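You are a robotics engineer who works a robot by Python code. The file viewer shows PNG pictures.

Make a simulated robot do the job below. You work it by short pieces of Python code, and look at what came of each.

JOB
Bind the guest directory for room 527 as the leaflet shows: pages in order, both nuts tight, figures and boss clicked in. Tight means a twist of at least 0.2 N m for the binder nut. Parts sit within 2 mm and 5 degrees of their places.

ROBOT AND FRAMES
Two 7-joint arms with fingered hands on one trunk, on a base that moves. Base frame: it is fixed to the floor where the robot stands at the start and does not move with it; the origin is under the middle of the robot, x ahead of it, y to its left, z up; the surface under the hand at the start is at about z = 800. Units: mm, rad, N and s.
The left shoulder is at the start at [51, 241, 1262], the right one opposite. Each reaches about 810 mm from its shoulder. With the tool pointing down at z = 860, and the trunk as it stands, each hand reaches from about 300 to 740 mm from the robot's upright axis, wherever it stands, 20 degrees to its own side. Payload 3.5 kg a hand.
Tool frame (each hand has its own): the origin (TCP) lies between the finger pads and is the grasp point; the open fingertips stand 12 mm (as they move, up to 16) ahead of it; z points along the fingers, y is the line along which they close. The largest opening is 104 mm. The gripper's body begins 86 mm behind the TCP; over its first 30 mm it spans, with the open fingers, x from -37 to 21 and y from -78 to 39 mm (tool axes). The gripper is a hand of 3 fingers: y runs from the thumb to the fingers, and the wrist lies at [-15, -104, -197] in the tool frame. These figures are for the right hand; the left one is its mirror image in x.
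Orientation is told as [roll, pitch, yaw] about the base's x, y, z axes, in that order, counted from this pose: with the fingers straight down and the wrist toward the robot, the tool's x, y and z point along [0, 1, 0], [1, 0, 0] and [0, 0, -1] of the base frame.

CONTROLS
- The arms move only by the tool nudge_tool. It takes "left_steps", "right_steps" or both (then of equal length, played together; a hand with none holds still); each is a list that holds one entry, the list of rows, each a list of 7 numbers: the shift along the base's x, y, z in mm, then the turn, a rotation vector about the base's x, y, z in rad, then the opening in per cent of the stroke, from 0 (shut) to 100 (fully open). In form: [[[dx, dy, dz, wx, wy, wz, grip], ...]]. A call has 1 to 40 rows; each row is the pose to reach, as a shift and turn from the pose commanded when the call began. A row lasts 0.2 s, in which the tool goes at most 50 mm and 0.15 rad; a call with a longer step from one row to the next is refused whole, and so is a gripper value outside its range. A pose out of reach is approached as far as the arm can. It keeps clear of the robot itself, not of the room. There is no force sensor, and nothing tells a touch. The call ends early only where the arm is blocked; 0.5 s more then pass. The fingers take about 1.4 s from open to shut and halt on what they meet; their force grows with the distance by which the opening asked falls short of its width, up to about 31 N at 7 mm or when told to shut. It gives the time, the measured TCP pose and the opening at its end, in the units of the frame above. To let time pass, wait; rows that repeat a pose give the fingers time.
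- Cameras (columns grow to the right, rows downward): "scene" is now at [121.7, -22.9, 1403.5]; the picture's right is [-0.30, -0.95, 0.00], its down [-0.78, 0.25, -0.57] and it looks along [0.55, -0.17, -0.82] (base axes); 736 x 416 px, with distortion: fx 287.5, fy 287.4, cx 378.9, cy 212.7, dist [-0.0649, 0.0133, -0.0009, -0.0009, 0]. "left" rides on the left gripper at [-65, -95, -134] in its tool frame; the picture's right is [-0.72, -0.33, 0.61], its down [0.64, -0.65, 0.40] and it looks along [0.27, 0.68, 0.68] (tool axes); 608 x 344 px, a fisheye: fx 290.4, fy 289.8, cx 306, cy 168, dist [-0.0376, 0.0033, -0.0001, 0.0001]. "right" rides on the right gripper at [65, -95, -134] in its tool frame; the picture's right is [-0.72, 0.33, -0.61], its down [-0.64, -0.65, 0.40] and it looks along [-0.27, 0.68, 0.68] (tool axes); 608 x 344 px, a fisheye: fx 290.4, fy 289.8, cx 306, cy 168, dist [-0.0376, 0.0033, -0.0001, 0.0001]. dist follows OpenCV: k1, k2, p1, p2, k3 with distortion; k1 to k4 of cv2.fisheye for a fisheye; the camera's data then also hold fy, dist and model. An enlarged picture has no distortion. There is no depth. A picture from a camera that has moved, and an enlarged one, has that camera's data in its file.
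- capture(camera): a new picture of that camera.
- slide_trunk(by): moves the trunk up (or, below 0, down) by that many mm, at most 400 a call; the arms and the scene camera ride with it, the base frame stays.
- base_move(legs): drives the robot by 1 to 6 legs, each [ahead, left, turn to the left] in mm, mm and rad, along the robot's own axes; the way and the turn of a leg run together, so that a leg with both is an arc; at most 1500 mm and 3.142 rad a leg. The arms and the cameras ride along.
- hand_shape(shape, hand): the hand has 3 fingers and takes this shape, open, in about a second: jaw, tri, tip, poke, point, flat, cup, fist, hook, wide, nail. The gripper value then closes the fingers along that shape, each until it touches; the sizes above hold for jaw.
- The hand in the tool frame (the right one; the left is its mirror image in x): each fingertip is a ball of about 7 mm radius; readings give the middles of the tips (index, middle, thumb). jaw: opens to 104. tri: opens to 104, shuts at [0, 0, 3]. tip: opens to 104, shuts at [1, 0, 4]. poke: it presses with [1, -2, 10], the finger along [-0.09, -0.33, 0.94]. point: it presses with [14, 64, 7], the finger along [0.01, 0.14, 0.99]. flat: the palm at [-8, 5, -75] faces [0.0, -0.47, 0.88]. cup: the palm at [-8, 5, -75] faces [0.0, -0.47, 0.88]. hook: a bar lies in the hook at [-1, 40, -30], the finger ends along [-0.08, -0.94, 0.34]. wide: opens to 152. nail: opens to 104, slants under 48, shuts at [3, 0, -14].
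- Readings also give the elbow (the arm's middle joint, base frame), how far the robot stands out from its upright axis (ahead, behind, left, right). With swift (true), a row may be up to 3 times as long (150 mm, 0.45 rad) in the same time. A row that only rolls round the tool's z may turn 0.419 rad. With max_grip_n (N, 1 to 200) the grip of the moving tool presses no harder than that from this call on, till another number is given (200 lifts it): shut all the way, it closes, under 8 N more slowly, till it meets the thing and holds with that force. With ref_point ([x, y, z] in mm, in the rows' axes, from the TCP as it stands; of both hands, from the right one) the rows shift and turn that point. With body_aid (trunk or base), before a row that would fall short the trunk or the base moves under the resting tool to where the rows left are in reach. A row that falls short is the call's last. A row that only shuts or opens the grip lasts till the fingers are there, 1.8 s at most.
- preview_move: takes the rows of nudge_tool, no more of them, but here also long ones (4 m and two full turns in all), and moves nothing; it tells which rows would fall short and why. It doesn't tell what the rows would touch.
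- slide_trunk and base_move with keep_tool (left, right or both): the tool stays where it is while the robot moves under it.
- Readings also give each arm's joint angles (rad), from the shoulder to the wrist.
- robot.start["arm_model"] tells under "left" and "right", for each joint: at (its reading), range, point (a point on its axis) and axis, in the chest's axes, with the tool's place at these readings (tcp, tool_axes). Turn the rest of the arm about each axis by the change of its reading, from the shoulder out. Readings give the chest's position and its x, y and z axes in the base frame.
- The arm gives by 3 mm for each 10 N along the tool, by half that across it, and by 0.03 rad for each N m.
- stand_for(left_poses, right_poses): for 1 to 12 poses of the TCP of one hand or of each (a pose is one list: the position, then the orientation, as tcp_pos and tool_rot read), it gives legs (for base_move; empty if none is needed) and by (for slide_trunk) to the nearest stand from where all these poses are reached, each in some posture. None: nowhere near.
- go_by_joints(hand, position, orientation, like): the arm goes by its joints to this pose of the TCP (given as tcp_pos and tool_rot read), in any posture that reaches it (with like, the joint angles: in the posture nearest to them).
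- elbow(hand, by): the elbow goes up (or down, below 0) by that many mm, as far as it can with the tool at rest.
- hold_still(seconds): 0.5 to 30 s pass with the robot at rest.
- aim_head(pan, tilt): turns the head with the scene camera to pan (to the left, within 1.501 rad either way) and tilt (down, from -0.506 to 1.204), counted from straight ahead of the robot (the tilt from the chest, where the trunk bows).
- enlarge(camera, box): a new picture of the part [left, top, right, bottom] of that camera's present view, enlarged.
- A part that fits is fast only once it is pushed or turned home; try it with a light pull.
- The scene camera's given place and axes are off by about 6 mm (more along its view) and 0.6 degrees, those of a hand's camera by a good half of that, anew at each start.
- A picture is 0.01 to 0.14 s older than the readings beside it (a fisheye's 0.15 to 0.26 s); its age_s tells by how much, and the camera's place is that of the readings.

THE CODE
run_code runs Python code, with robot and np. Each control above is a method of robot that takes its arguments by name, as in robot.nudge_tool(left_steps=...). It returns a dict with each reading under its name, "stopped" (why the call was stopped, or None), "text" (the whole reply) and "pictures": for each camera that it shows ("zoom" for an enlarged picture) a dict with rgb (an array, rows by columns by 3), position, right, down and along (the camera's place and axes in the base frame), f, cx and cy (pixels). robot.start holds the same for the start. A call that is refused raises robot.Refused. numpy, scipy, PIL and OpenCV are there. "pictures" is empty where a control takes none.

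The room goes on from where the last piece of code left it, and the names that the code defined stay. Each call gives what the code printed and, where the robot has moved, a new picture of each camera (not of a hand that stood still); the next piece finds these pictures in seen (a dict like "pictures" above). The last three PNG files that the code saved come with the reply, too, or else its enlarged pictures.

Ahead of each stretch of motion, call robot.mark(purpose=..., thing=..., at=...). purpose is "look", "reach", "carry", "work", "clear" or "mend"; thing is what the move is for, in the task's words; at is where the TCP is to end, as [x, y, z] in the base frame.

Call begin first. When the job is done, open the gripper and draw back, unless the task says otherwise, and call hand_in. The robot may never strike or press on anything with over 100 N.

Request:
begin()

```text
The code runs in /workdir/runs/start0.
time: 0.0
left_tcp_pos: [576.3, 43.3, 1210.5]
left_tool_rot: [0.0, -0.001, 0.001]
left_grip_width: 103.6
left_shape: jaw
left_fingertips: [[-6.4, 57.9, 2.6], [11.1, 58.9, 3.6], [0.0, -59.3, 1.5]]
left_joint angles: [1.347, -0.133, -0.466, 1.398, 0.18, -2.0, 0.532]
left_elbow: [341.6, 189.1, 1195.2]
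right_tcp_pos: [382.5, -288.7, 1065.9]
right_tool_rot: [0.0, 0.0, 0.001]
right_grip_width: 103.7
right_shape: jaw
right_fingertips: [[6.1, 58.0, 3.0], [-11.3, 59.1, 4.4], [0.2, -58.9, 1.8]]
right_joint angles: [0.408, 0.667, 0.028, 2.51, 0.717, -2.007, 0.565]
right_elbow: [152.3, -427.6, 1046.6]
trunk travel left (down, up): [-358.0, 396.0]
robot x, y, heading: [-2.9, -1.4, -0.0]
stands out: [652.0, 240.0, 300.0, 502.0]
chest position: [31.5, 1.0, 1263.5]
chest axes: [[0.9963, 0.0, -0.0857], [0.0, 1.0, 0.0], [0.0857, 0.0, 0.9963]]
head pan, tilt: [-0.307, 0.96]
at 0 s; pictures: scene, right, left
```

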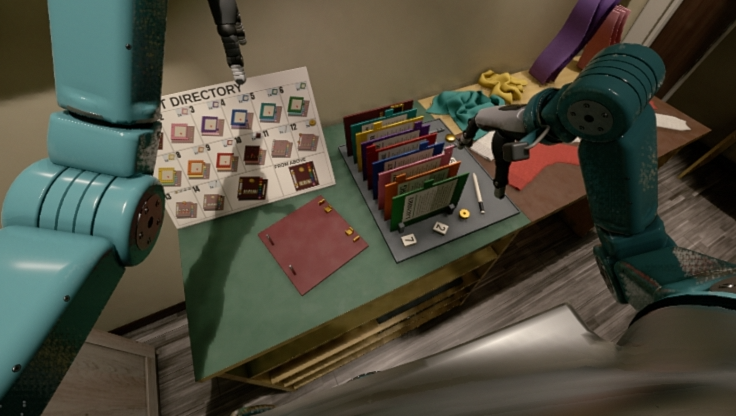

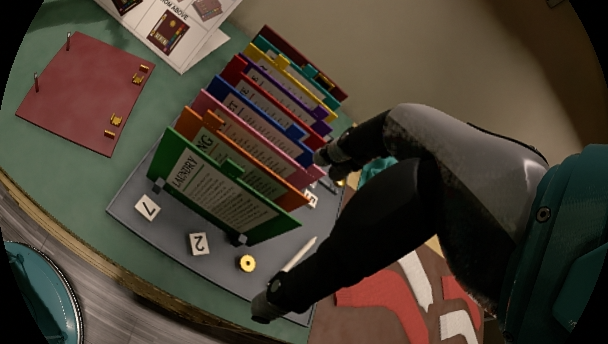

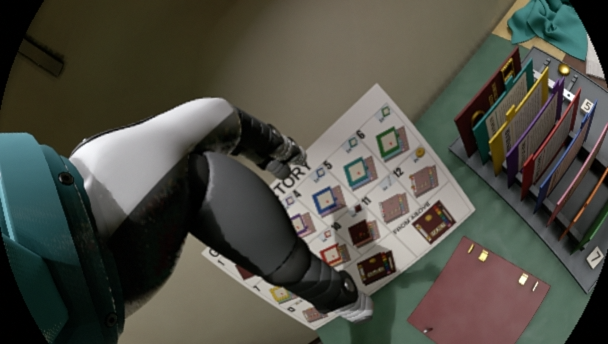

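```python
import json
print(robot.start.keys())
print(robot.start['arm_model'])
from PIL import Image
def sv(p,name): Image.fromarray(p['rgb']).save(name)
r=robot.enlarge(camera='scene',box=[150,60,345,230]); print(r['text']); z=r['pictures']['zoom']; print({k:(v if k!='rgb' else v.shape) for k,v in z.items()}); sv(z,'a.png')
r=robot.enlarge(camera='scene',box=[335,90,530,270]); sv(r['pictures']['zoom'],'b.png')
r=robot.enlarge(camera='scene',box=[250,185,380,300]); sv(r['pictures']['zoom'],'c.png')
for c,p in robot.start['pictures'].items(): print(c,{k:(v if k!='rgb' else v.shape) for k,v in p.items()})
```

```text
dict_keys(['stopped', 'text', 'time', 'left_tcp_pos', 'left_tool_rot', 'left_grip_width', 'left_shape', 'left_fingertips', 'left_joint angles', 'left_elbow', 'right_tcp_pos', 'right_tool_rot', 'right_grip_width', 'right_shape', 'right_fingertips', 'right_joint angles', 'right_elbow', 'trunk travel left (down, up)', 'robot x, y, heading', 'stands out', 'chest position', 'chest axes', 'head pan, tilt', 'pictures', 'arm_model'])
{'left': {'at': [1.34652, -0.13299, -0.46688, 1.39731, 0.17977, -1.99927, 0.53302], 'range': [[-1.15192, 2.96706], [-0.40143, 2.56563], [-2.56563, 2.56563], [0.03491, 2.51327], [-2.86234, 2.86234], [-2.00713, 2.00713], [-3.00197, 3.00197]], 'point': [[20.0, 173.5, 0.0], [20.0, 240.5, 0.0], [107.4, 228.5, -19.9], [315.5, 187.7, -41.1], [369.3, 145.0, 22.5], [427.1, 57.5, 180.1], [463.8, 57.5, 139.2]], 'axis': [[0.0, -1.0, 0.0], [0.2224, 0.0, 0.975], [-0.9664, 0.1325, 0.2204], [-0.2155, -0.8851, -0.4124], [-0.3051, 0.4622, -0.8326], [-0.3778, -0.8613, -0.3397], [-0.6683, -0.0002, 0.7439]], 'slides': [False, False, False, False, False, False, False], 'tcp': [548.1, 42.4, -7.4], 'tool_axes': [[-0.0002, 1.0, 0.0001], [0.9963, 0.0002, 0.0861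], [0.0861, 0.0001, -0.9963]]}, 'right': {'at': [0.40788, 0.66706, 0.02862, 2.50926, 0.71681, -2.0073, 0.56514], 'range': [[-1.15192, 2.96706], [-0.40143, 2.56563], [-2.56563, 2.56563], [0.03491, 2.51327], [-2.86234, 2.86234], [-2.00713, 2.00713], [-3.00197, 3.00197]], 'point': [[20.0, -173.5, 0.0], [20.0, -240.5, 0.0], [48.2, -296.5, -65.3], [140.1, -427.7, -205.7], [192.1, -395.5, -134.8], [246.4, -303.5, 21.5], [283.1, -303.5, -19.4]], 'axis': [[0.0, -1.0, 0.0], [-0.918, 0.0, -0.3966], [0.3116, -0.6186, -0.7212], [-0.2715, -0.7854, 0.5563], [0.2869, 0.4857, 0.8257], [0.3989, -0.8442, 0.358], [0.668, 0.0001, -0.7441]], 'slides': [False, False, False, False, False, False, False], 'tcp': [367.4, -288.5, -166.1], 'tool_axes': [[-0.0005, 1.0, -0.0003], [0.9963, 0.0005, 0.0857], [0.0857, -0.0003, -0.9963]]}}
2.33 times; it has an f, cx and cy of its own
{'position': array([ 121.7,  -22.9, 1403.5]), 'right': array([-0.3028, -0.9531,  0.    ]), 'down': array([-0.7809,  0.2481, -0.5734]), 'along': array([ 0.5464, -0.1736, -0.8193]), 'f': 669.7, 'cx': 687.6, 'cy': 373.7, 'age_s': 0.073, 'rgb': (416, 736, 3)}
scene {'position': array([ 121.7,  -22.9, 1403.5]), 'right': array([-0.3028, -0.9531,  0.    ]), 'down': array([-0.7809,  0.2481, -0.5734]), 'along': array([ 0.5464, -0.1736, -0.8193]), 'f': 287.5, 'cx': 378.9, 'cy': 212.7, 'fy': 287.4, 'dist': array([-0.0649,  0.0133, -0.0009, -0.0009,  0.    ]), 'model': 'radial', 'age_s': 0.073, 'rgb': (416, 736, 3)}
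right {'position': array([ 288. , -223.5, 1200.9]), 'right': array([ 0.3251, -0.7191,  0.6141]), 'down': array([-0.6524, -0.6407, -0.4048]), 'along': array([ 0.6845, -0.2691, -0.6775]), 'f': 290.4, 'cx': 306.0, 'cy': 168.0, 'fy': 289.8, 'dist': array([-0.0376,  0.0033, -0.0001,  0.0001]), 'model': 'fisheye', 'age_s': 0.222, 'rgb': (344, 608, 3)}
left {'position': array([ 480.6,  -22.3, 1341.6]), 'right': array([-0.326 , -0.7188, -0.614 ]), 'down': array([-0.6534,  0.6407, -0.4031]), 'along': array([ 0.6832,  0.2698, -0.6786]), 'f': 290.4, 'cx': 306.0, 'cy': 168.0, 'fy': 289.8, 'dist': array([-0.0376,  0.0033, -0.0001,  0.0001]), 'model': 'fisheye', 'age_s': 0.185, 'rgb': (344, 608, 3)}
at 0 s; pictures: a.png, b.png, c.png
```

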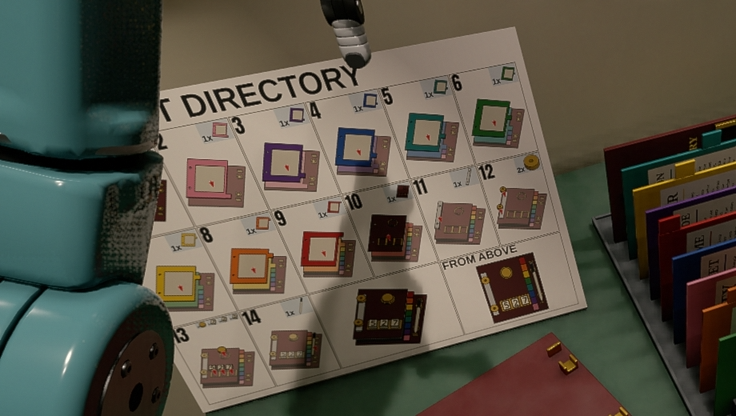

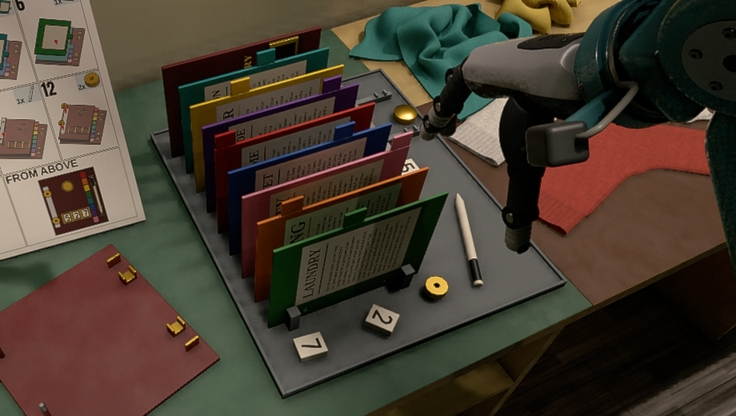

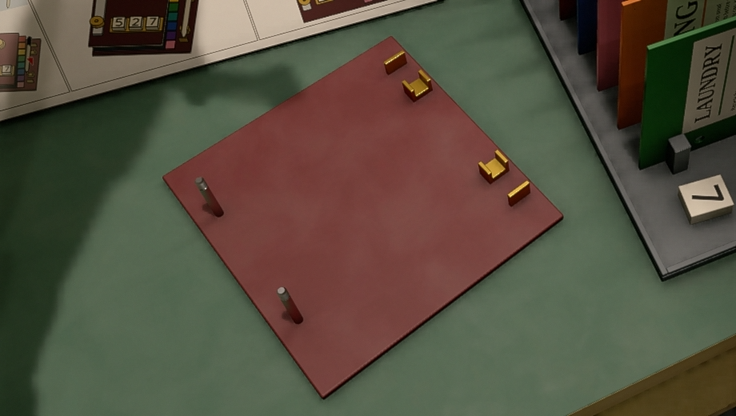

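```python
def zoom(cam,box,name=None,up=1):
    r=robot.enlarge(camera=cam,box=[int(round(b)) for b in box]); z=r['pictures']['zoom']
    if name:
        im=Image.fromarray(z['rgb'])
        if up!=1: im=im.resize((int(im.width*up),int(im.height*up)),Image.LANCZOS)
        im.save(name)
    return z
zoom('scene',[150,95,260,160],'a.png',1.5)
zoom('scene',[220,80,330,145],'b.png',1.5)
zoom('scene',[150,140,260,205],'c.png',1.5)
```

```text
at 0 s; pictures: a.png, b.png, c.png
```

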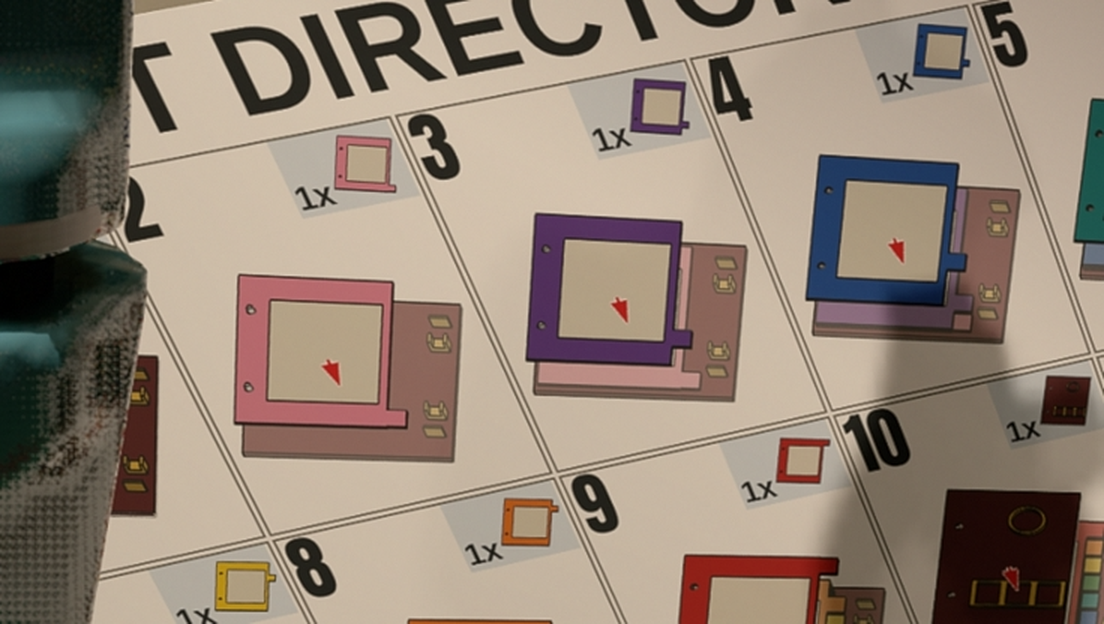

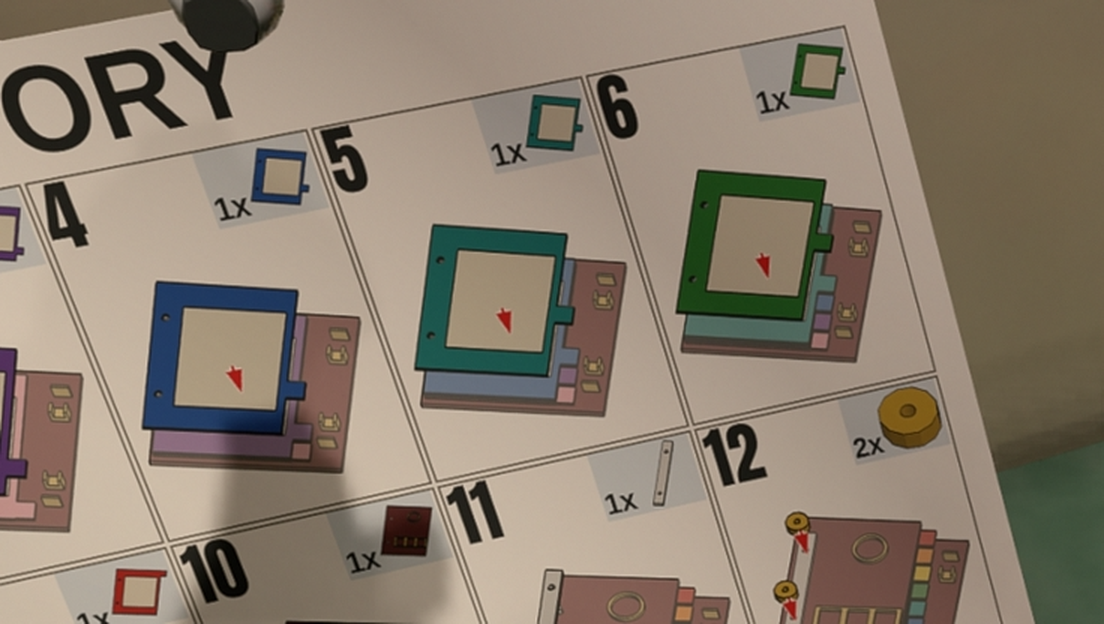

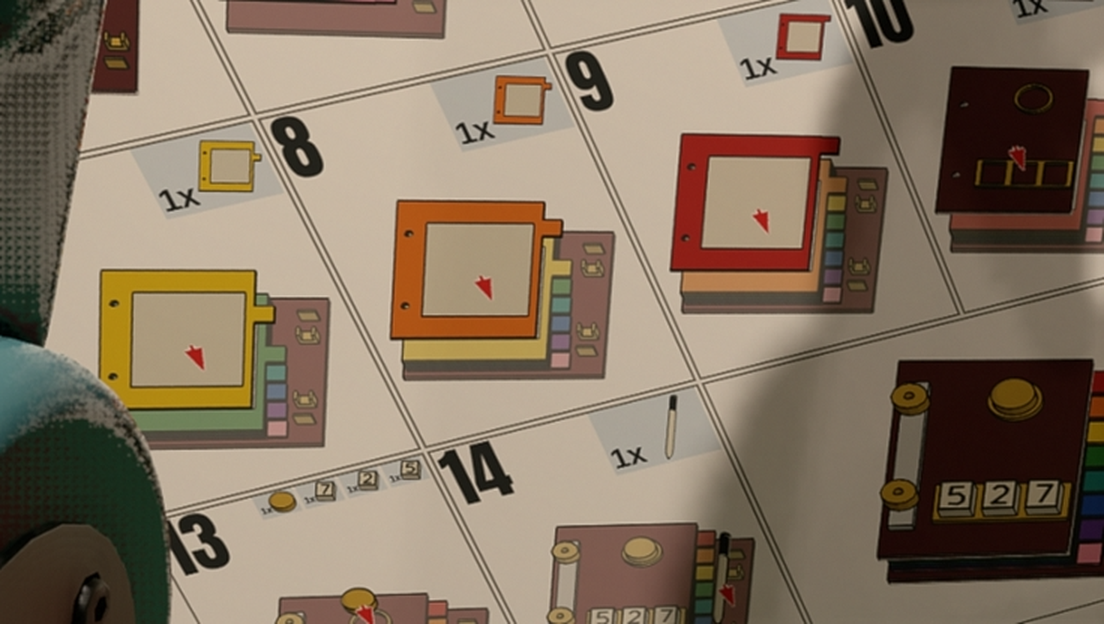

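```python
zoom('scene',[225,120,335,182],'a.png',1.5)
zoom('scene',[230,150,340,212],'b.png',1.5)
zoom('scene',[155,170,265,232],'c.png',1.5)
```

```text
at 0 s; pictures: a.png, b.png, c.png
```

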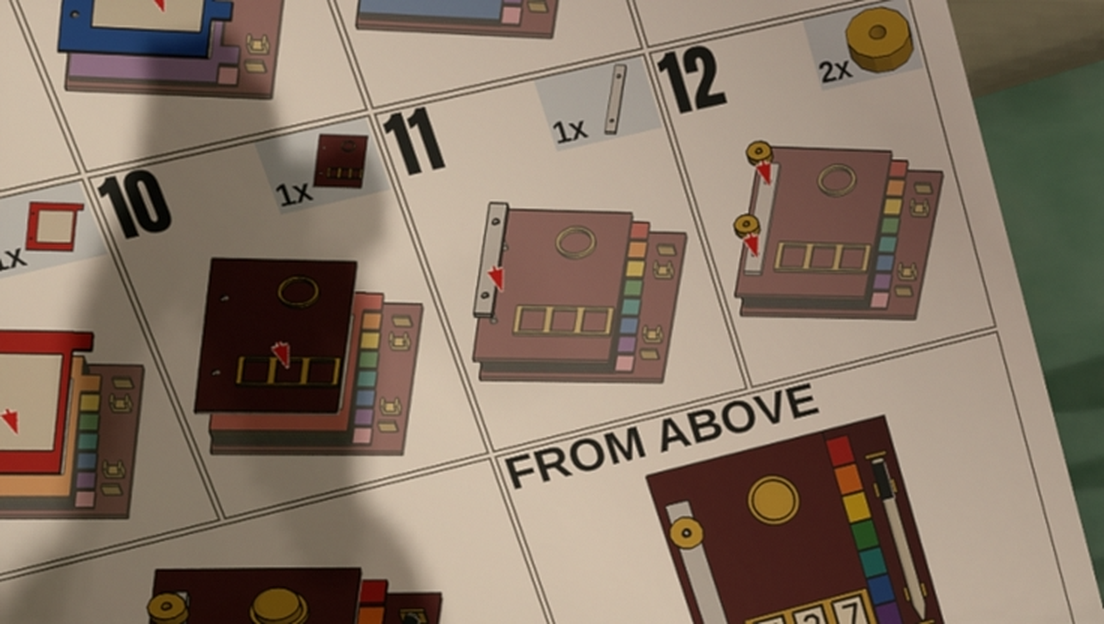

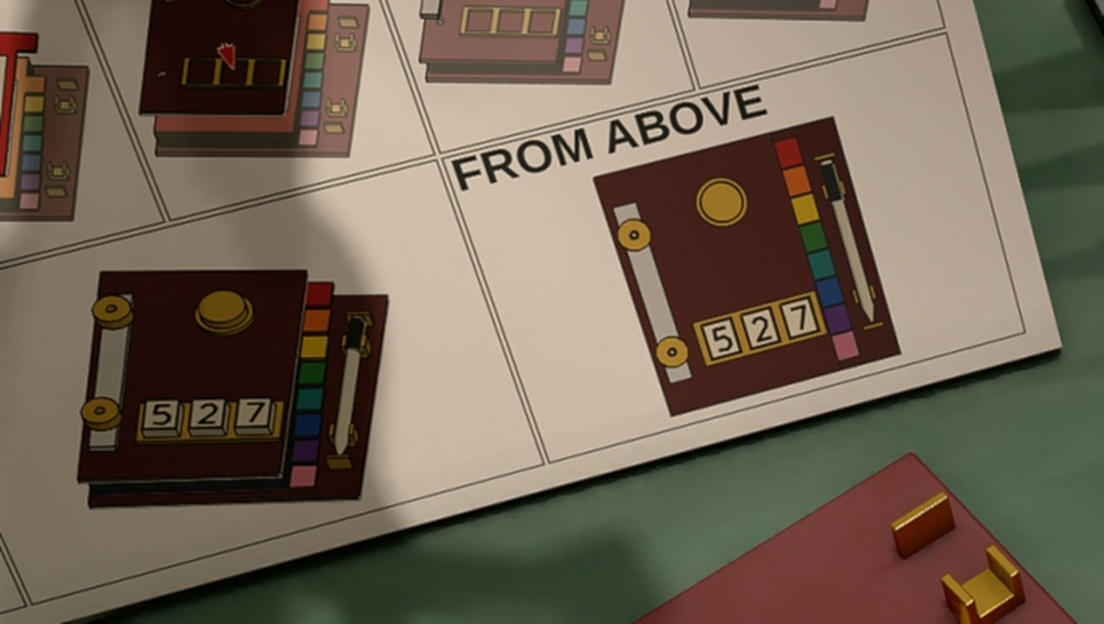

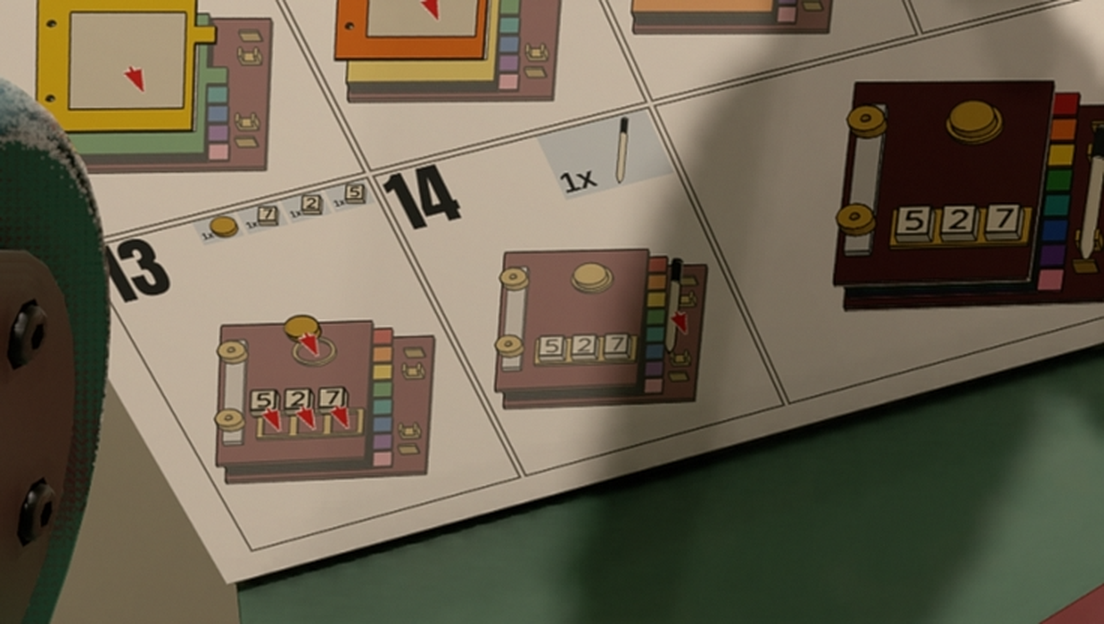

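```python
zoom('left',[330,150,480,290],'a.png',2)
zoom('left',[180,200,400,344],'b.png',2)
zoom('left',[440,30,608,200],'c.png',2)
```

```text
at 0 s; pictures: a.png, b.png, c.png
```

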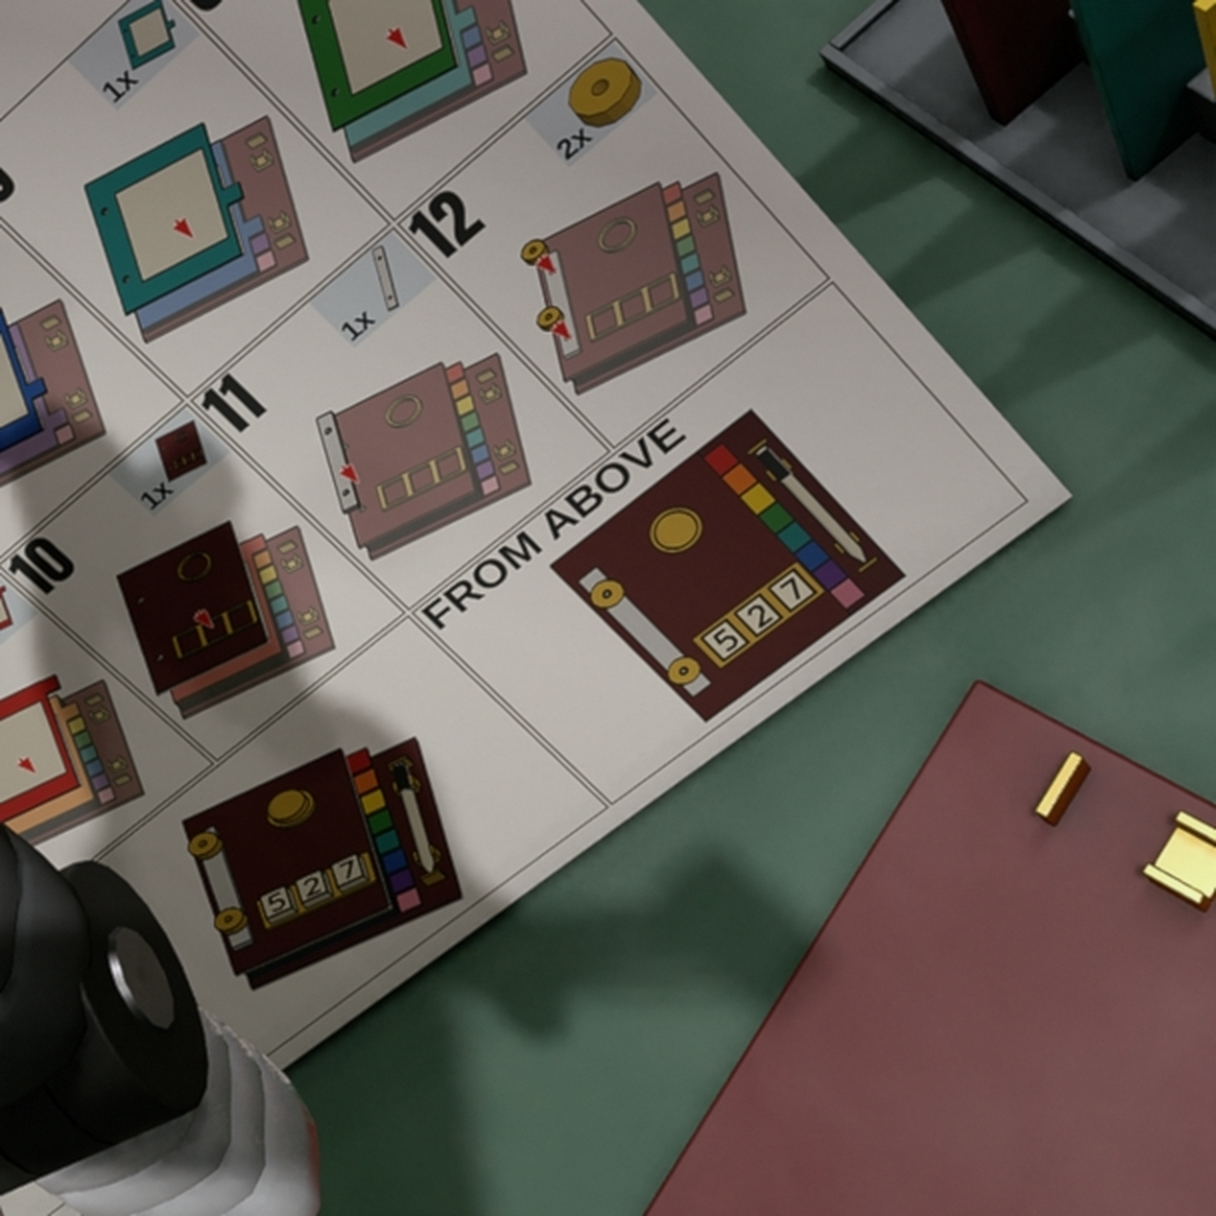

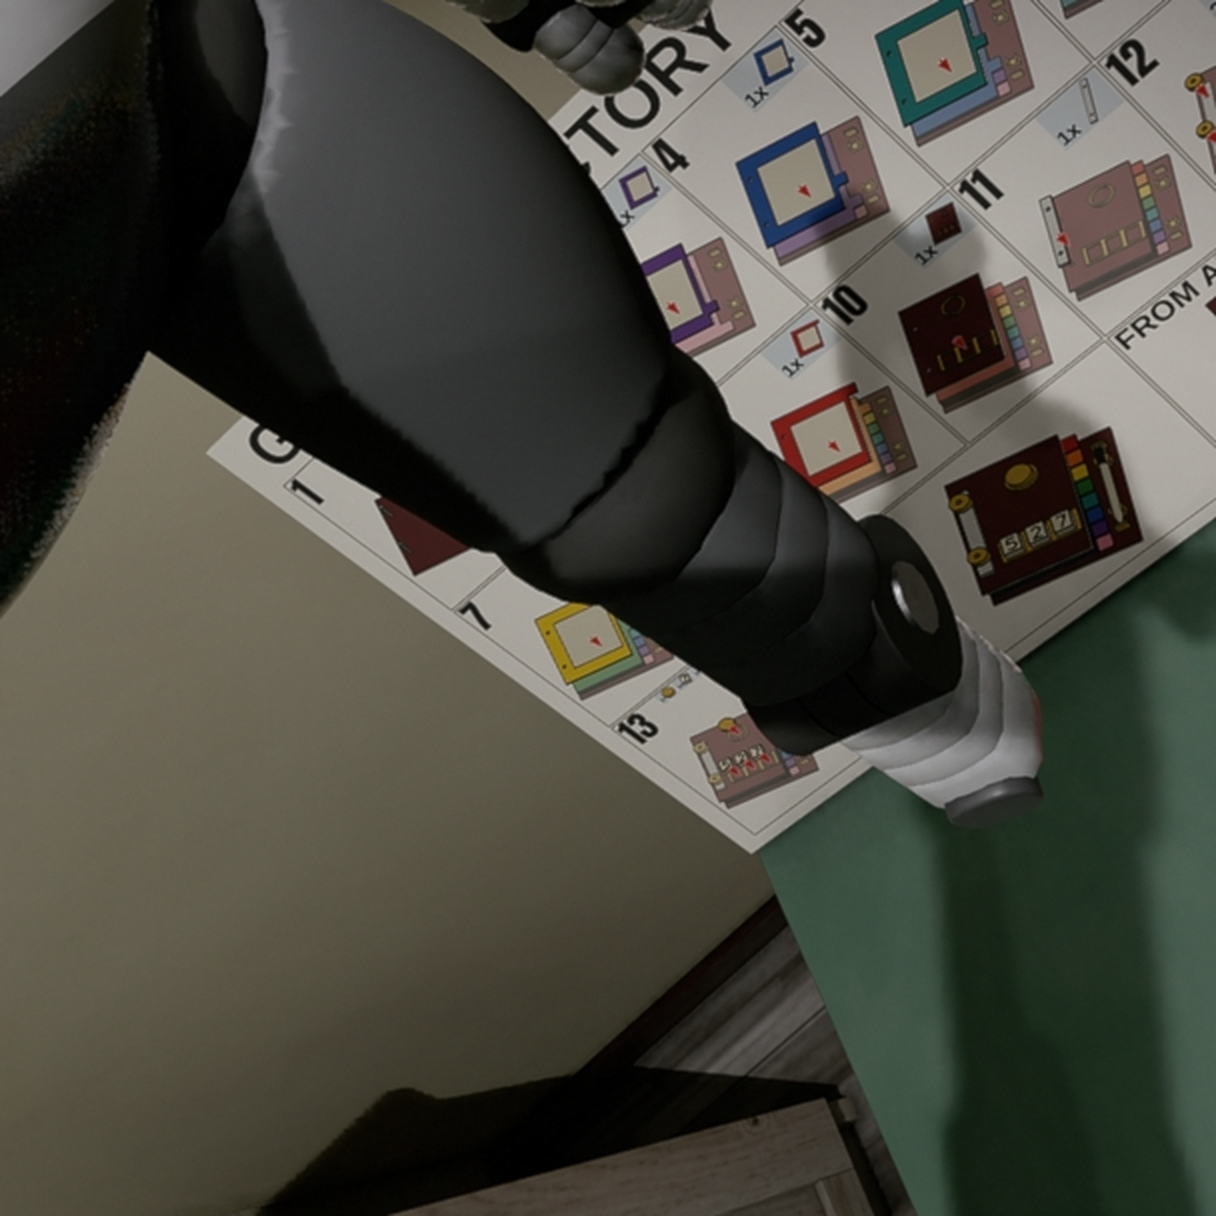

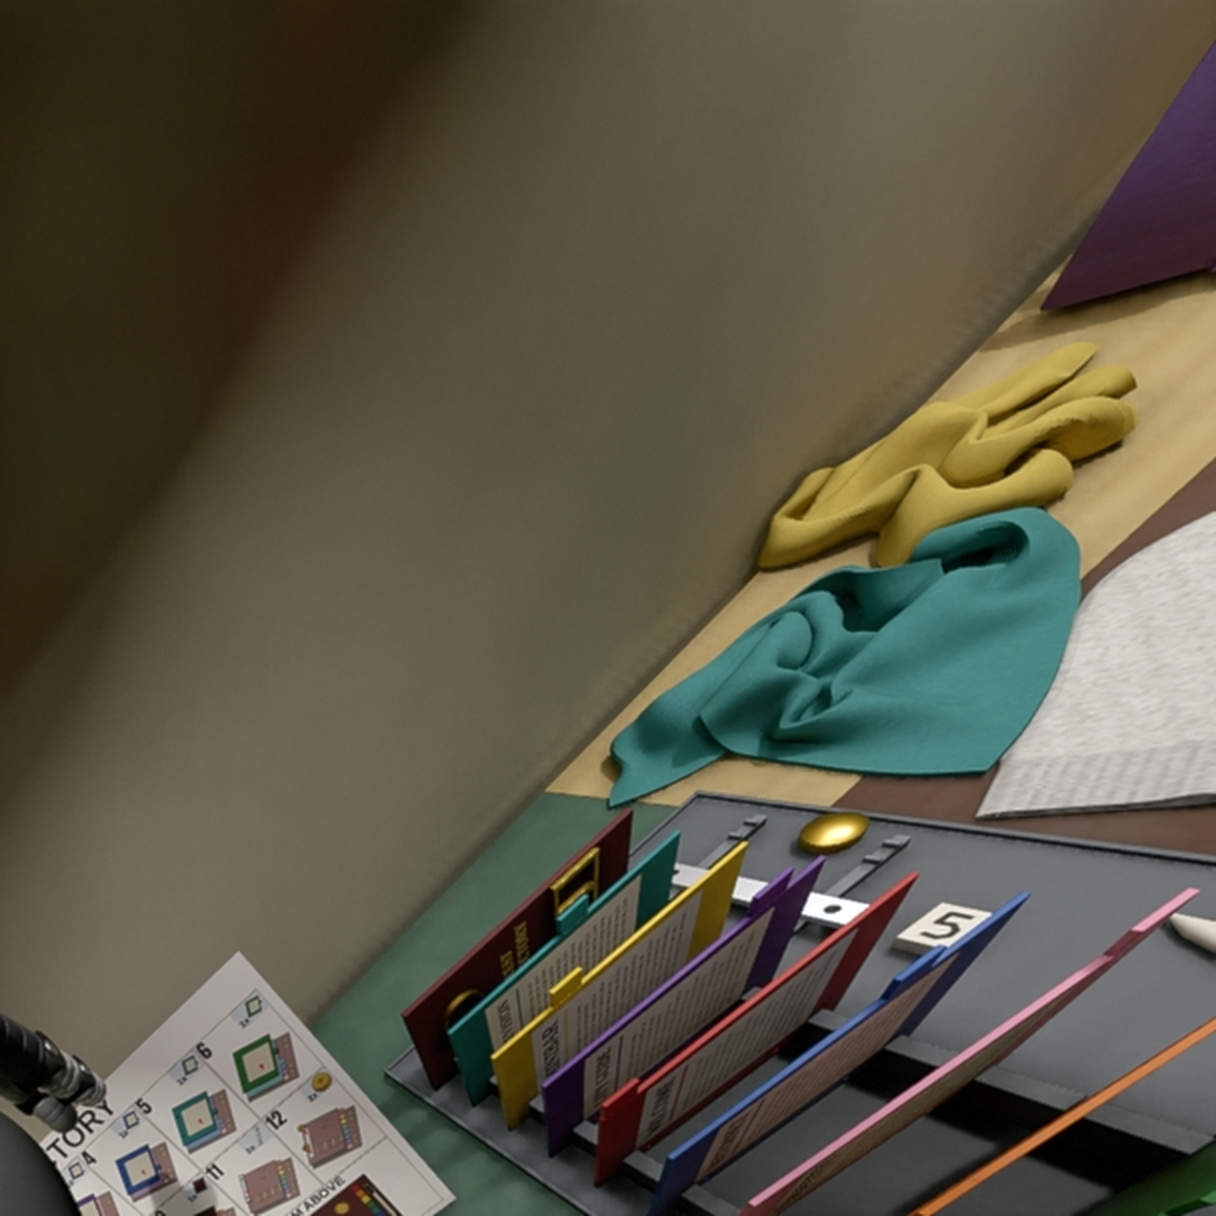

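```python
zoom('right',[100,130,330,330],'a.png',2)
zoom('right',[180,20,380,220],'b.png',2)
zoom('right',[10,20,170,170],'c.png',2)
```

```text
at 0 s; pictures: a.png, b.png, c.png
```

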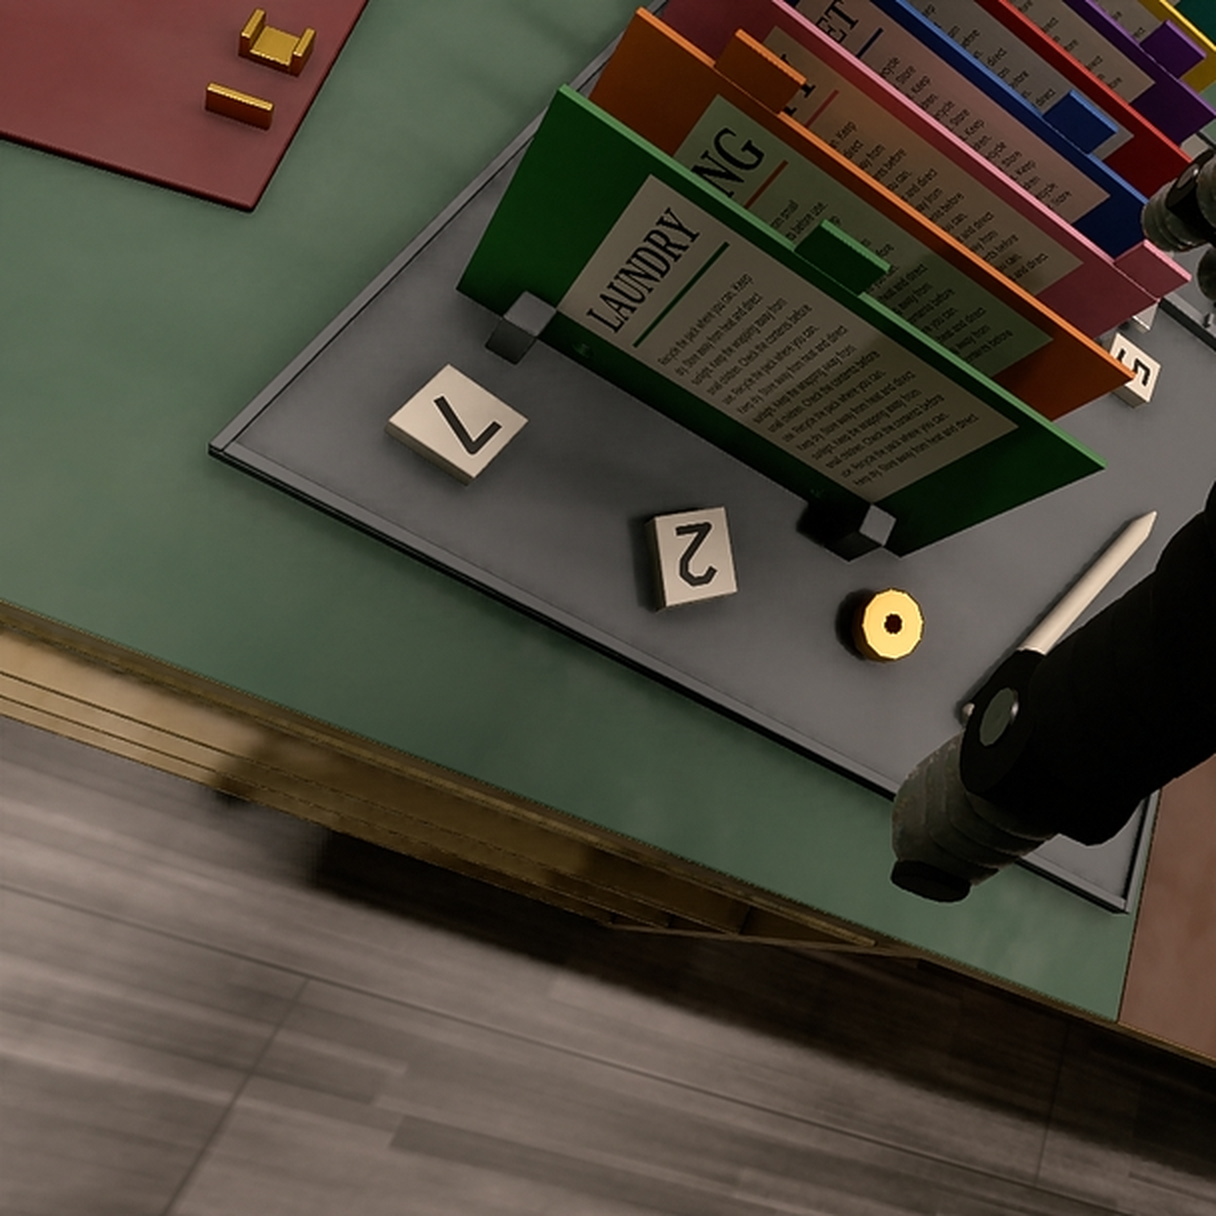

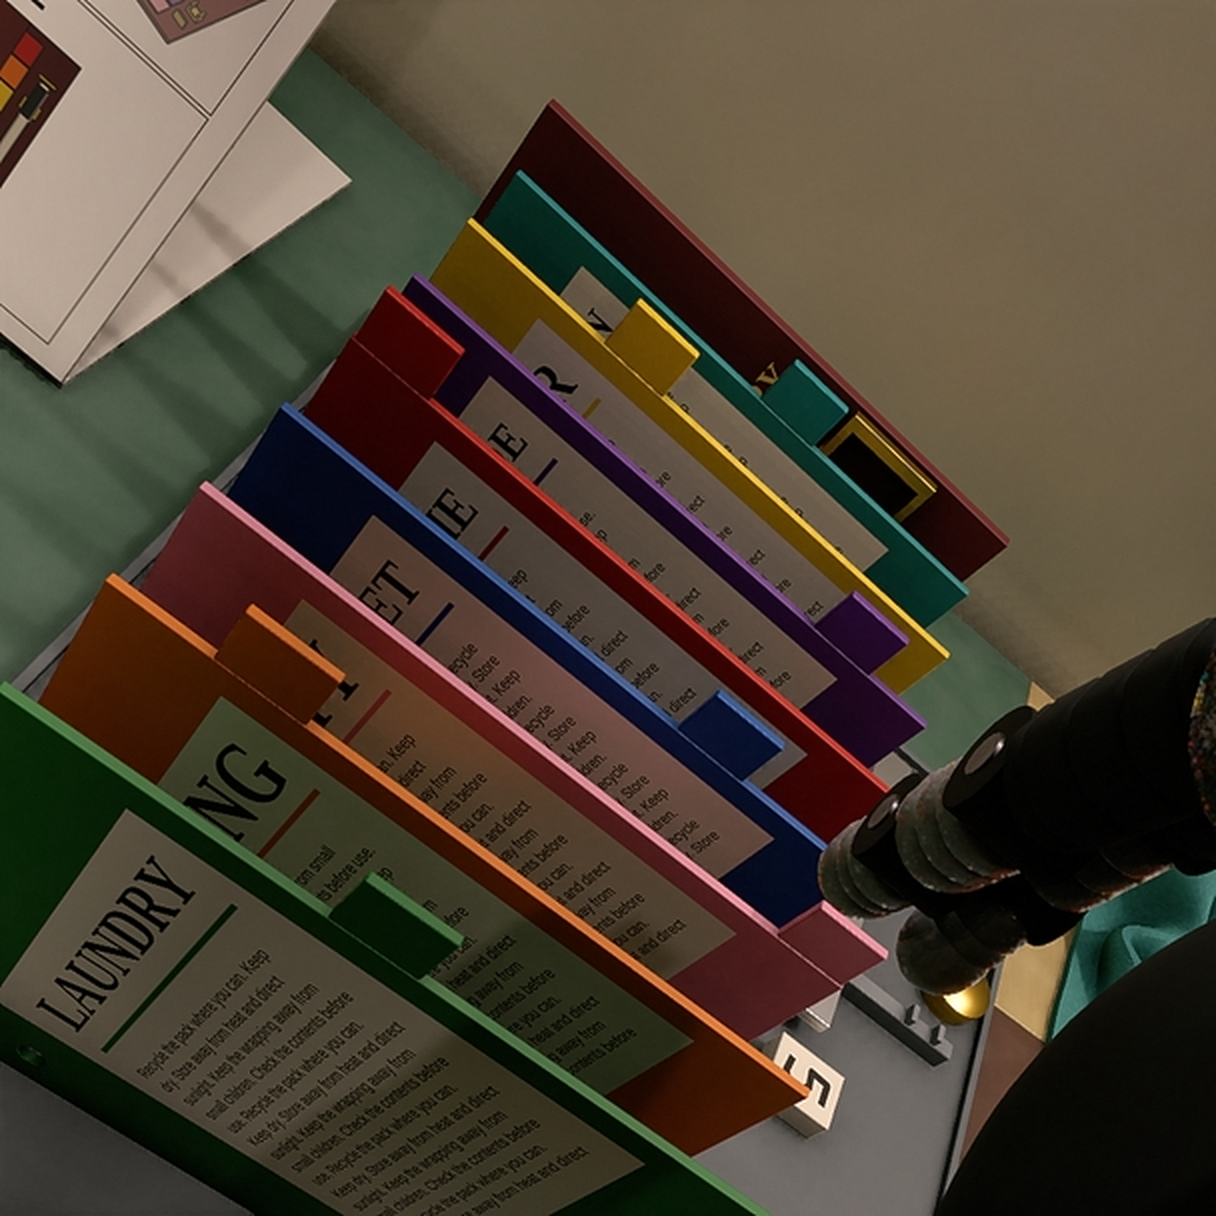

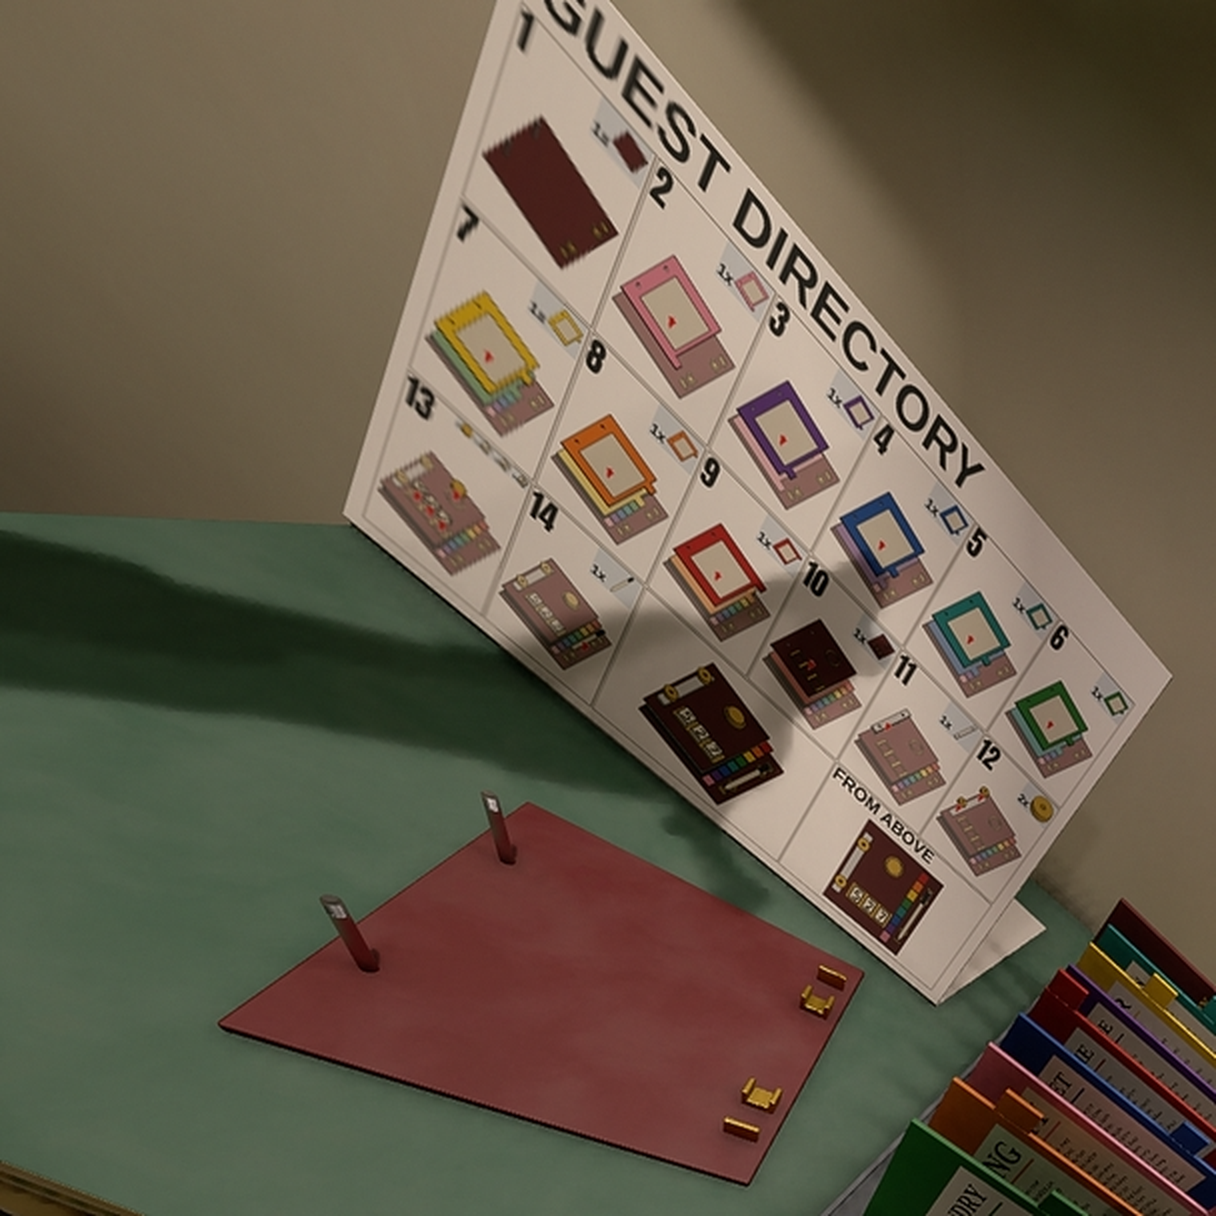

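```python
zoom('scene',[380,170,510,245],'a.png',2)
zoom('scene',[400,105,500,180],'b.png',2)
zoom('scene',[335,100,465,190],'c.png',2)
```

```text
at 0 s; pictures: a.png, b.png, c.png
```

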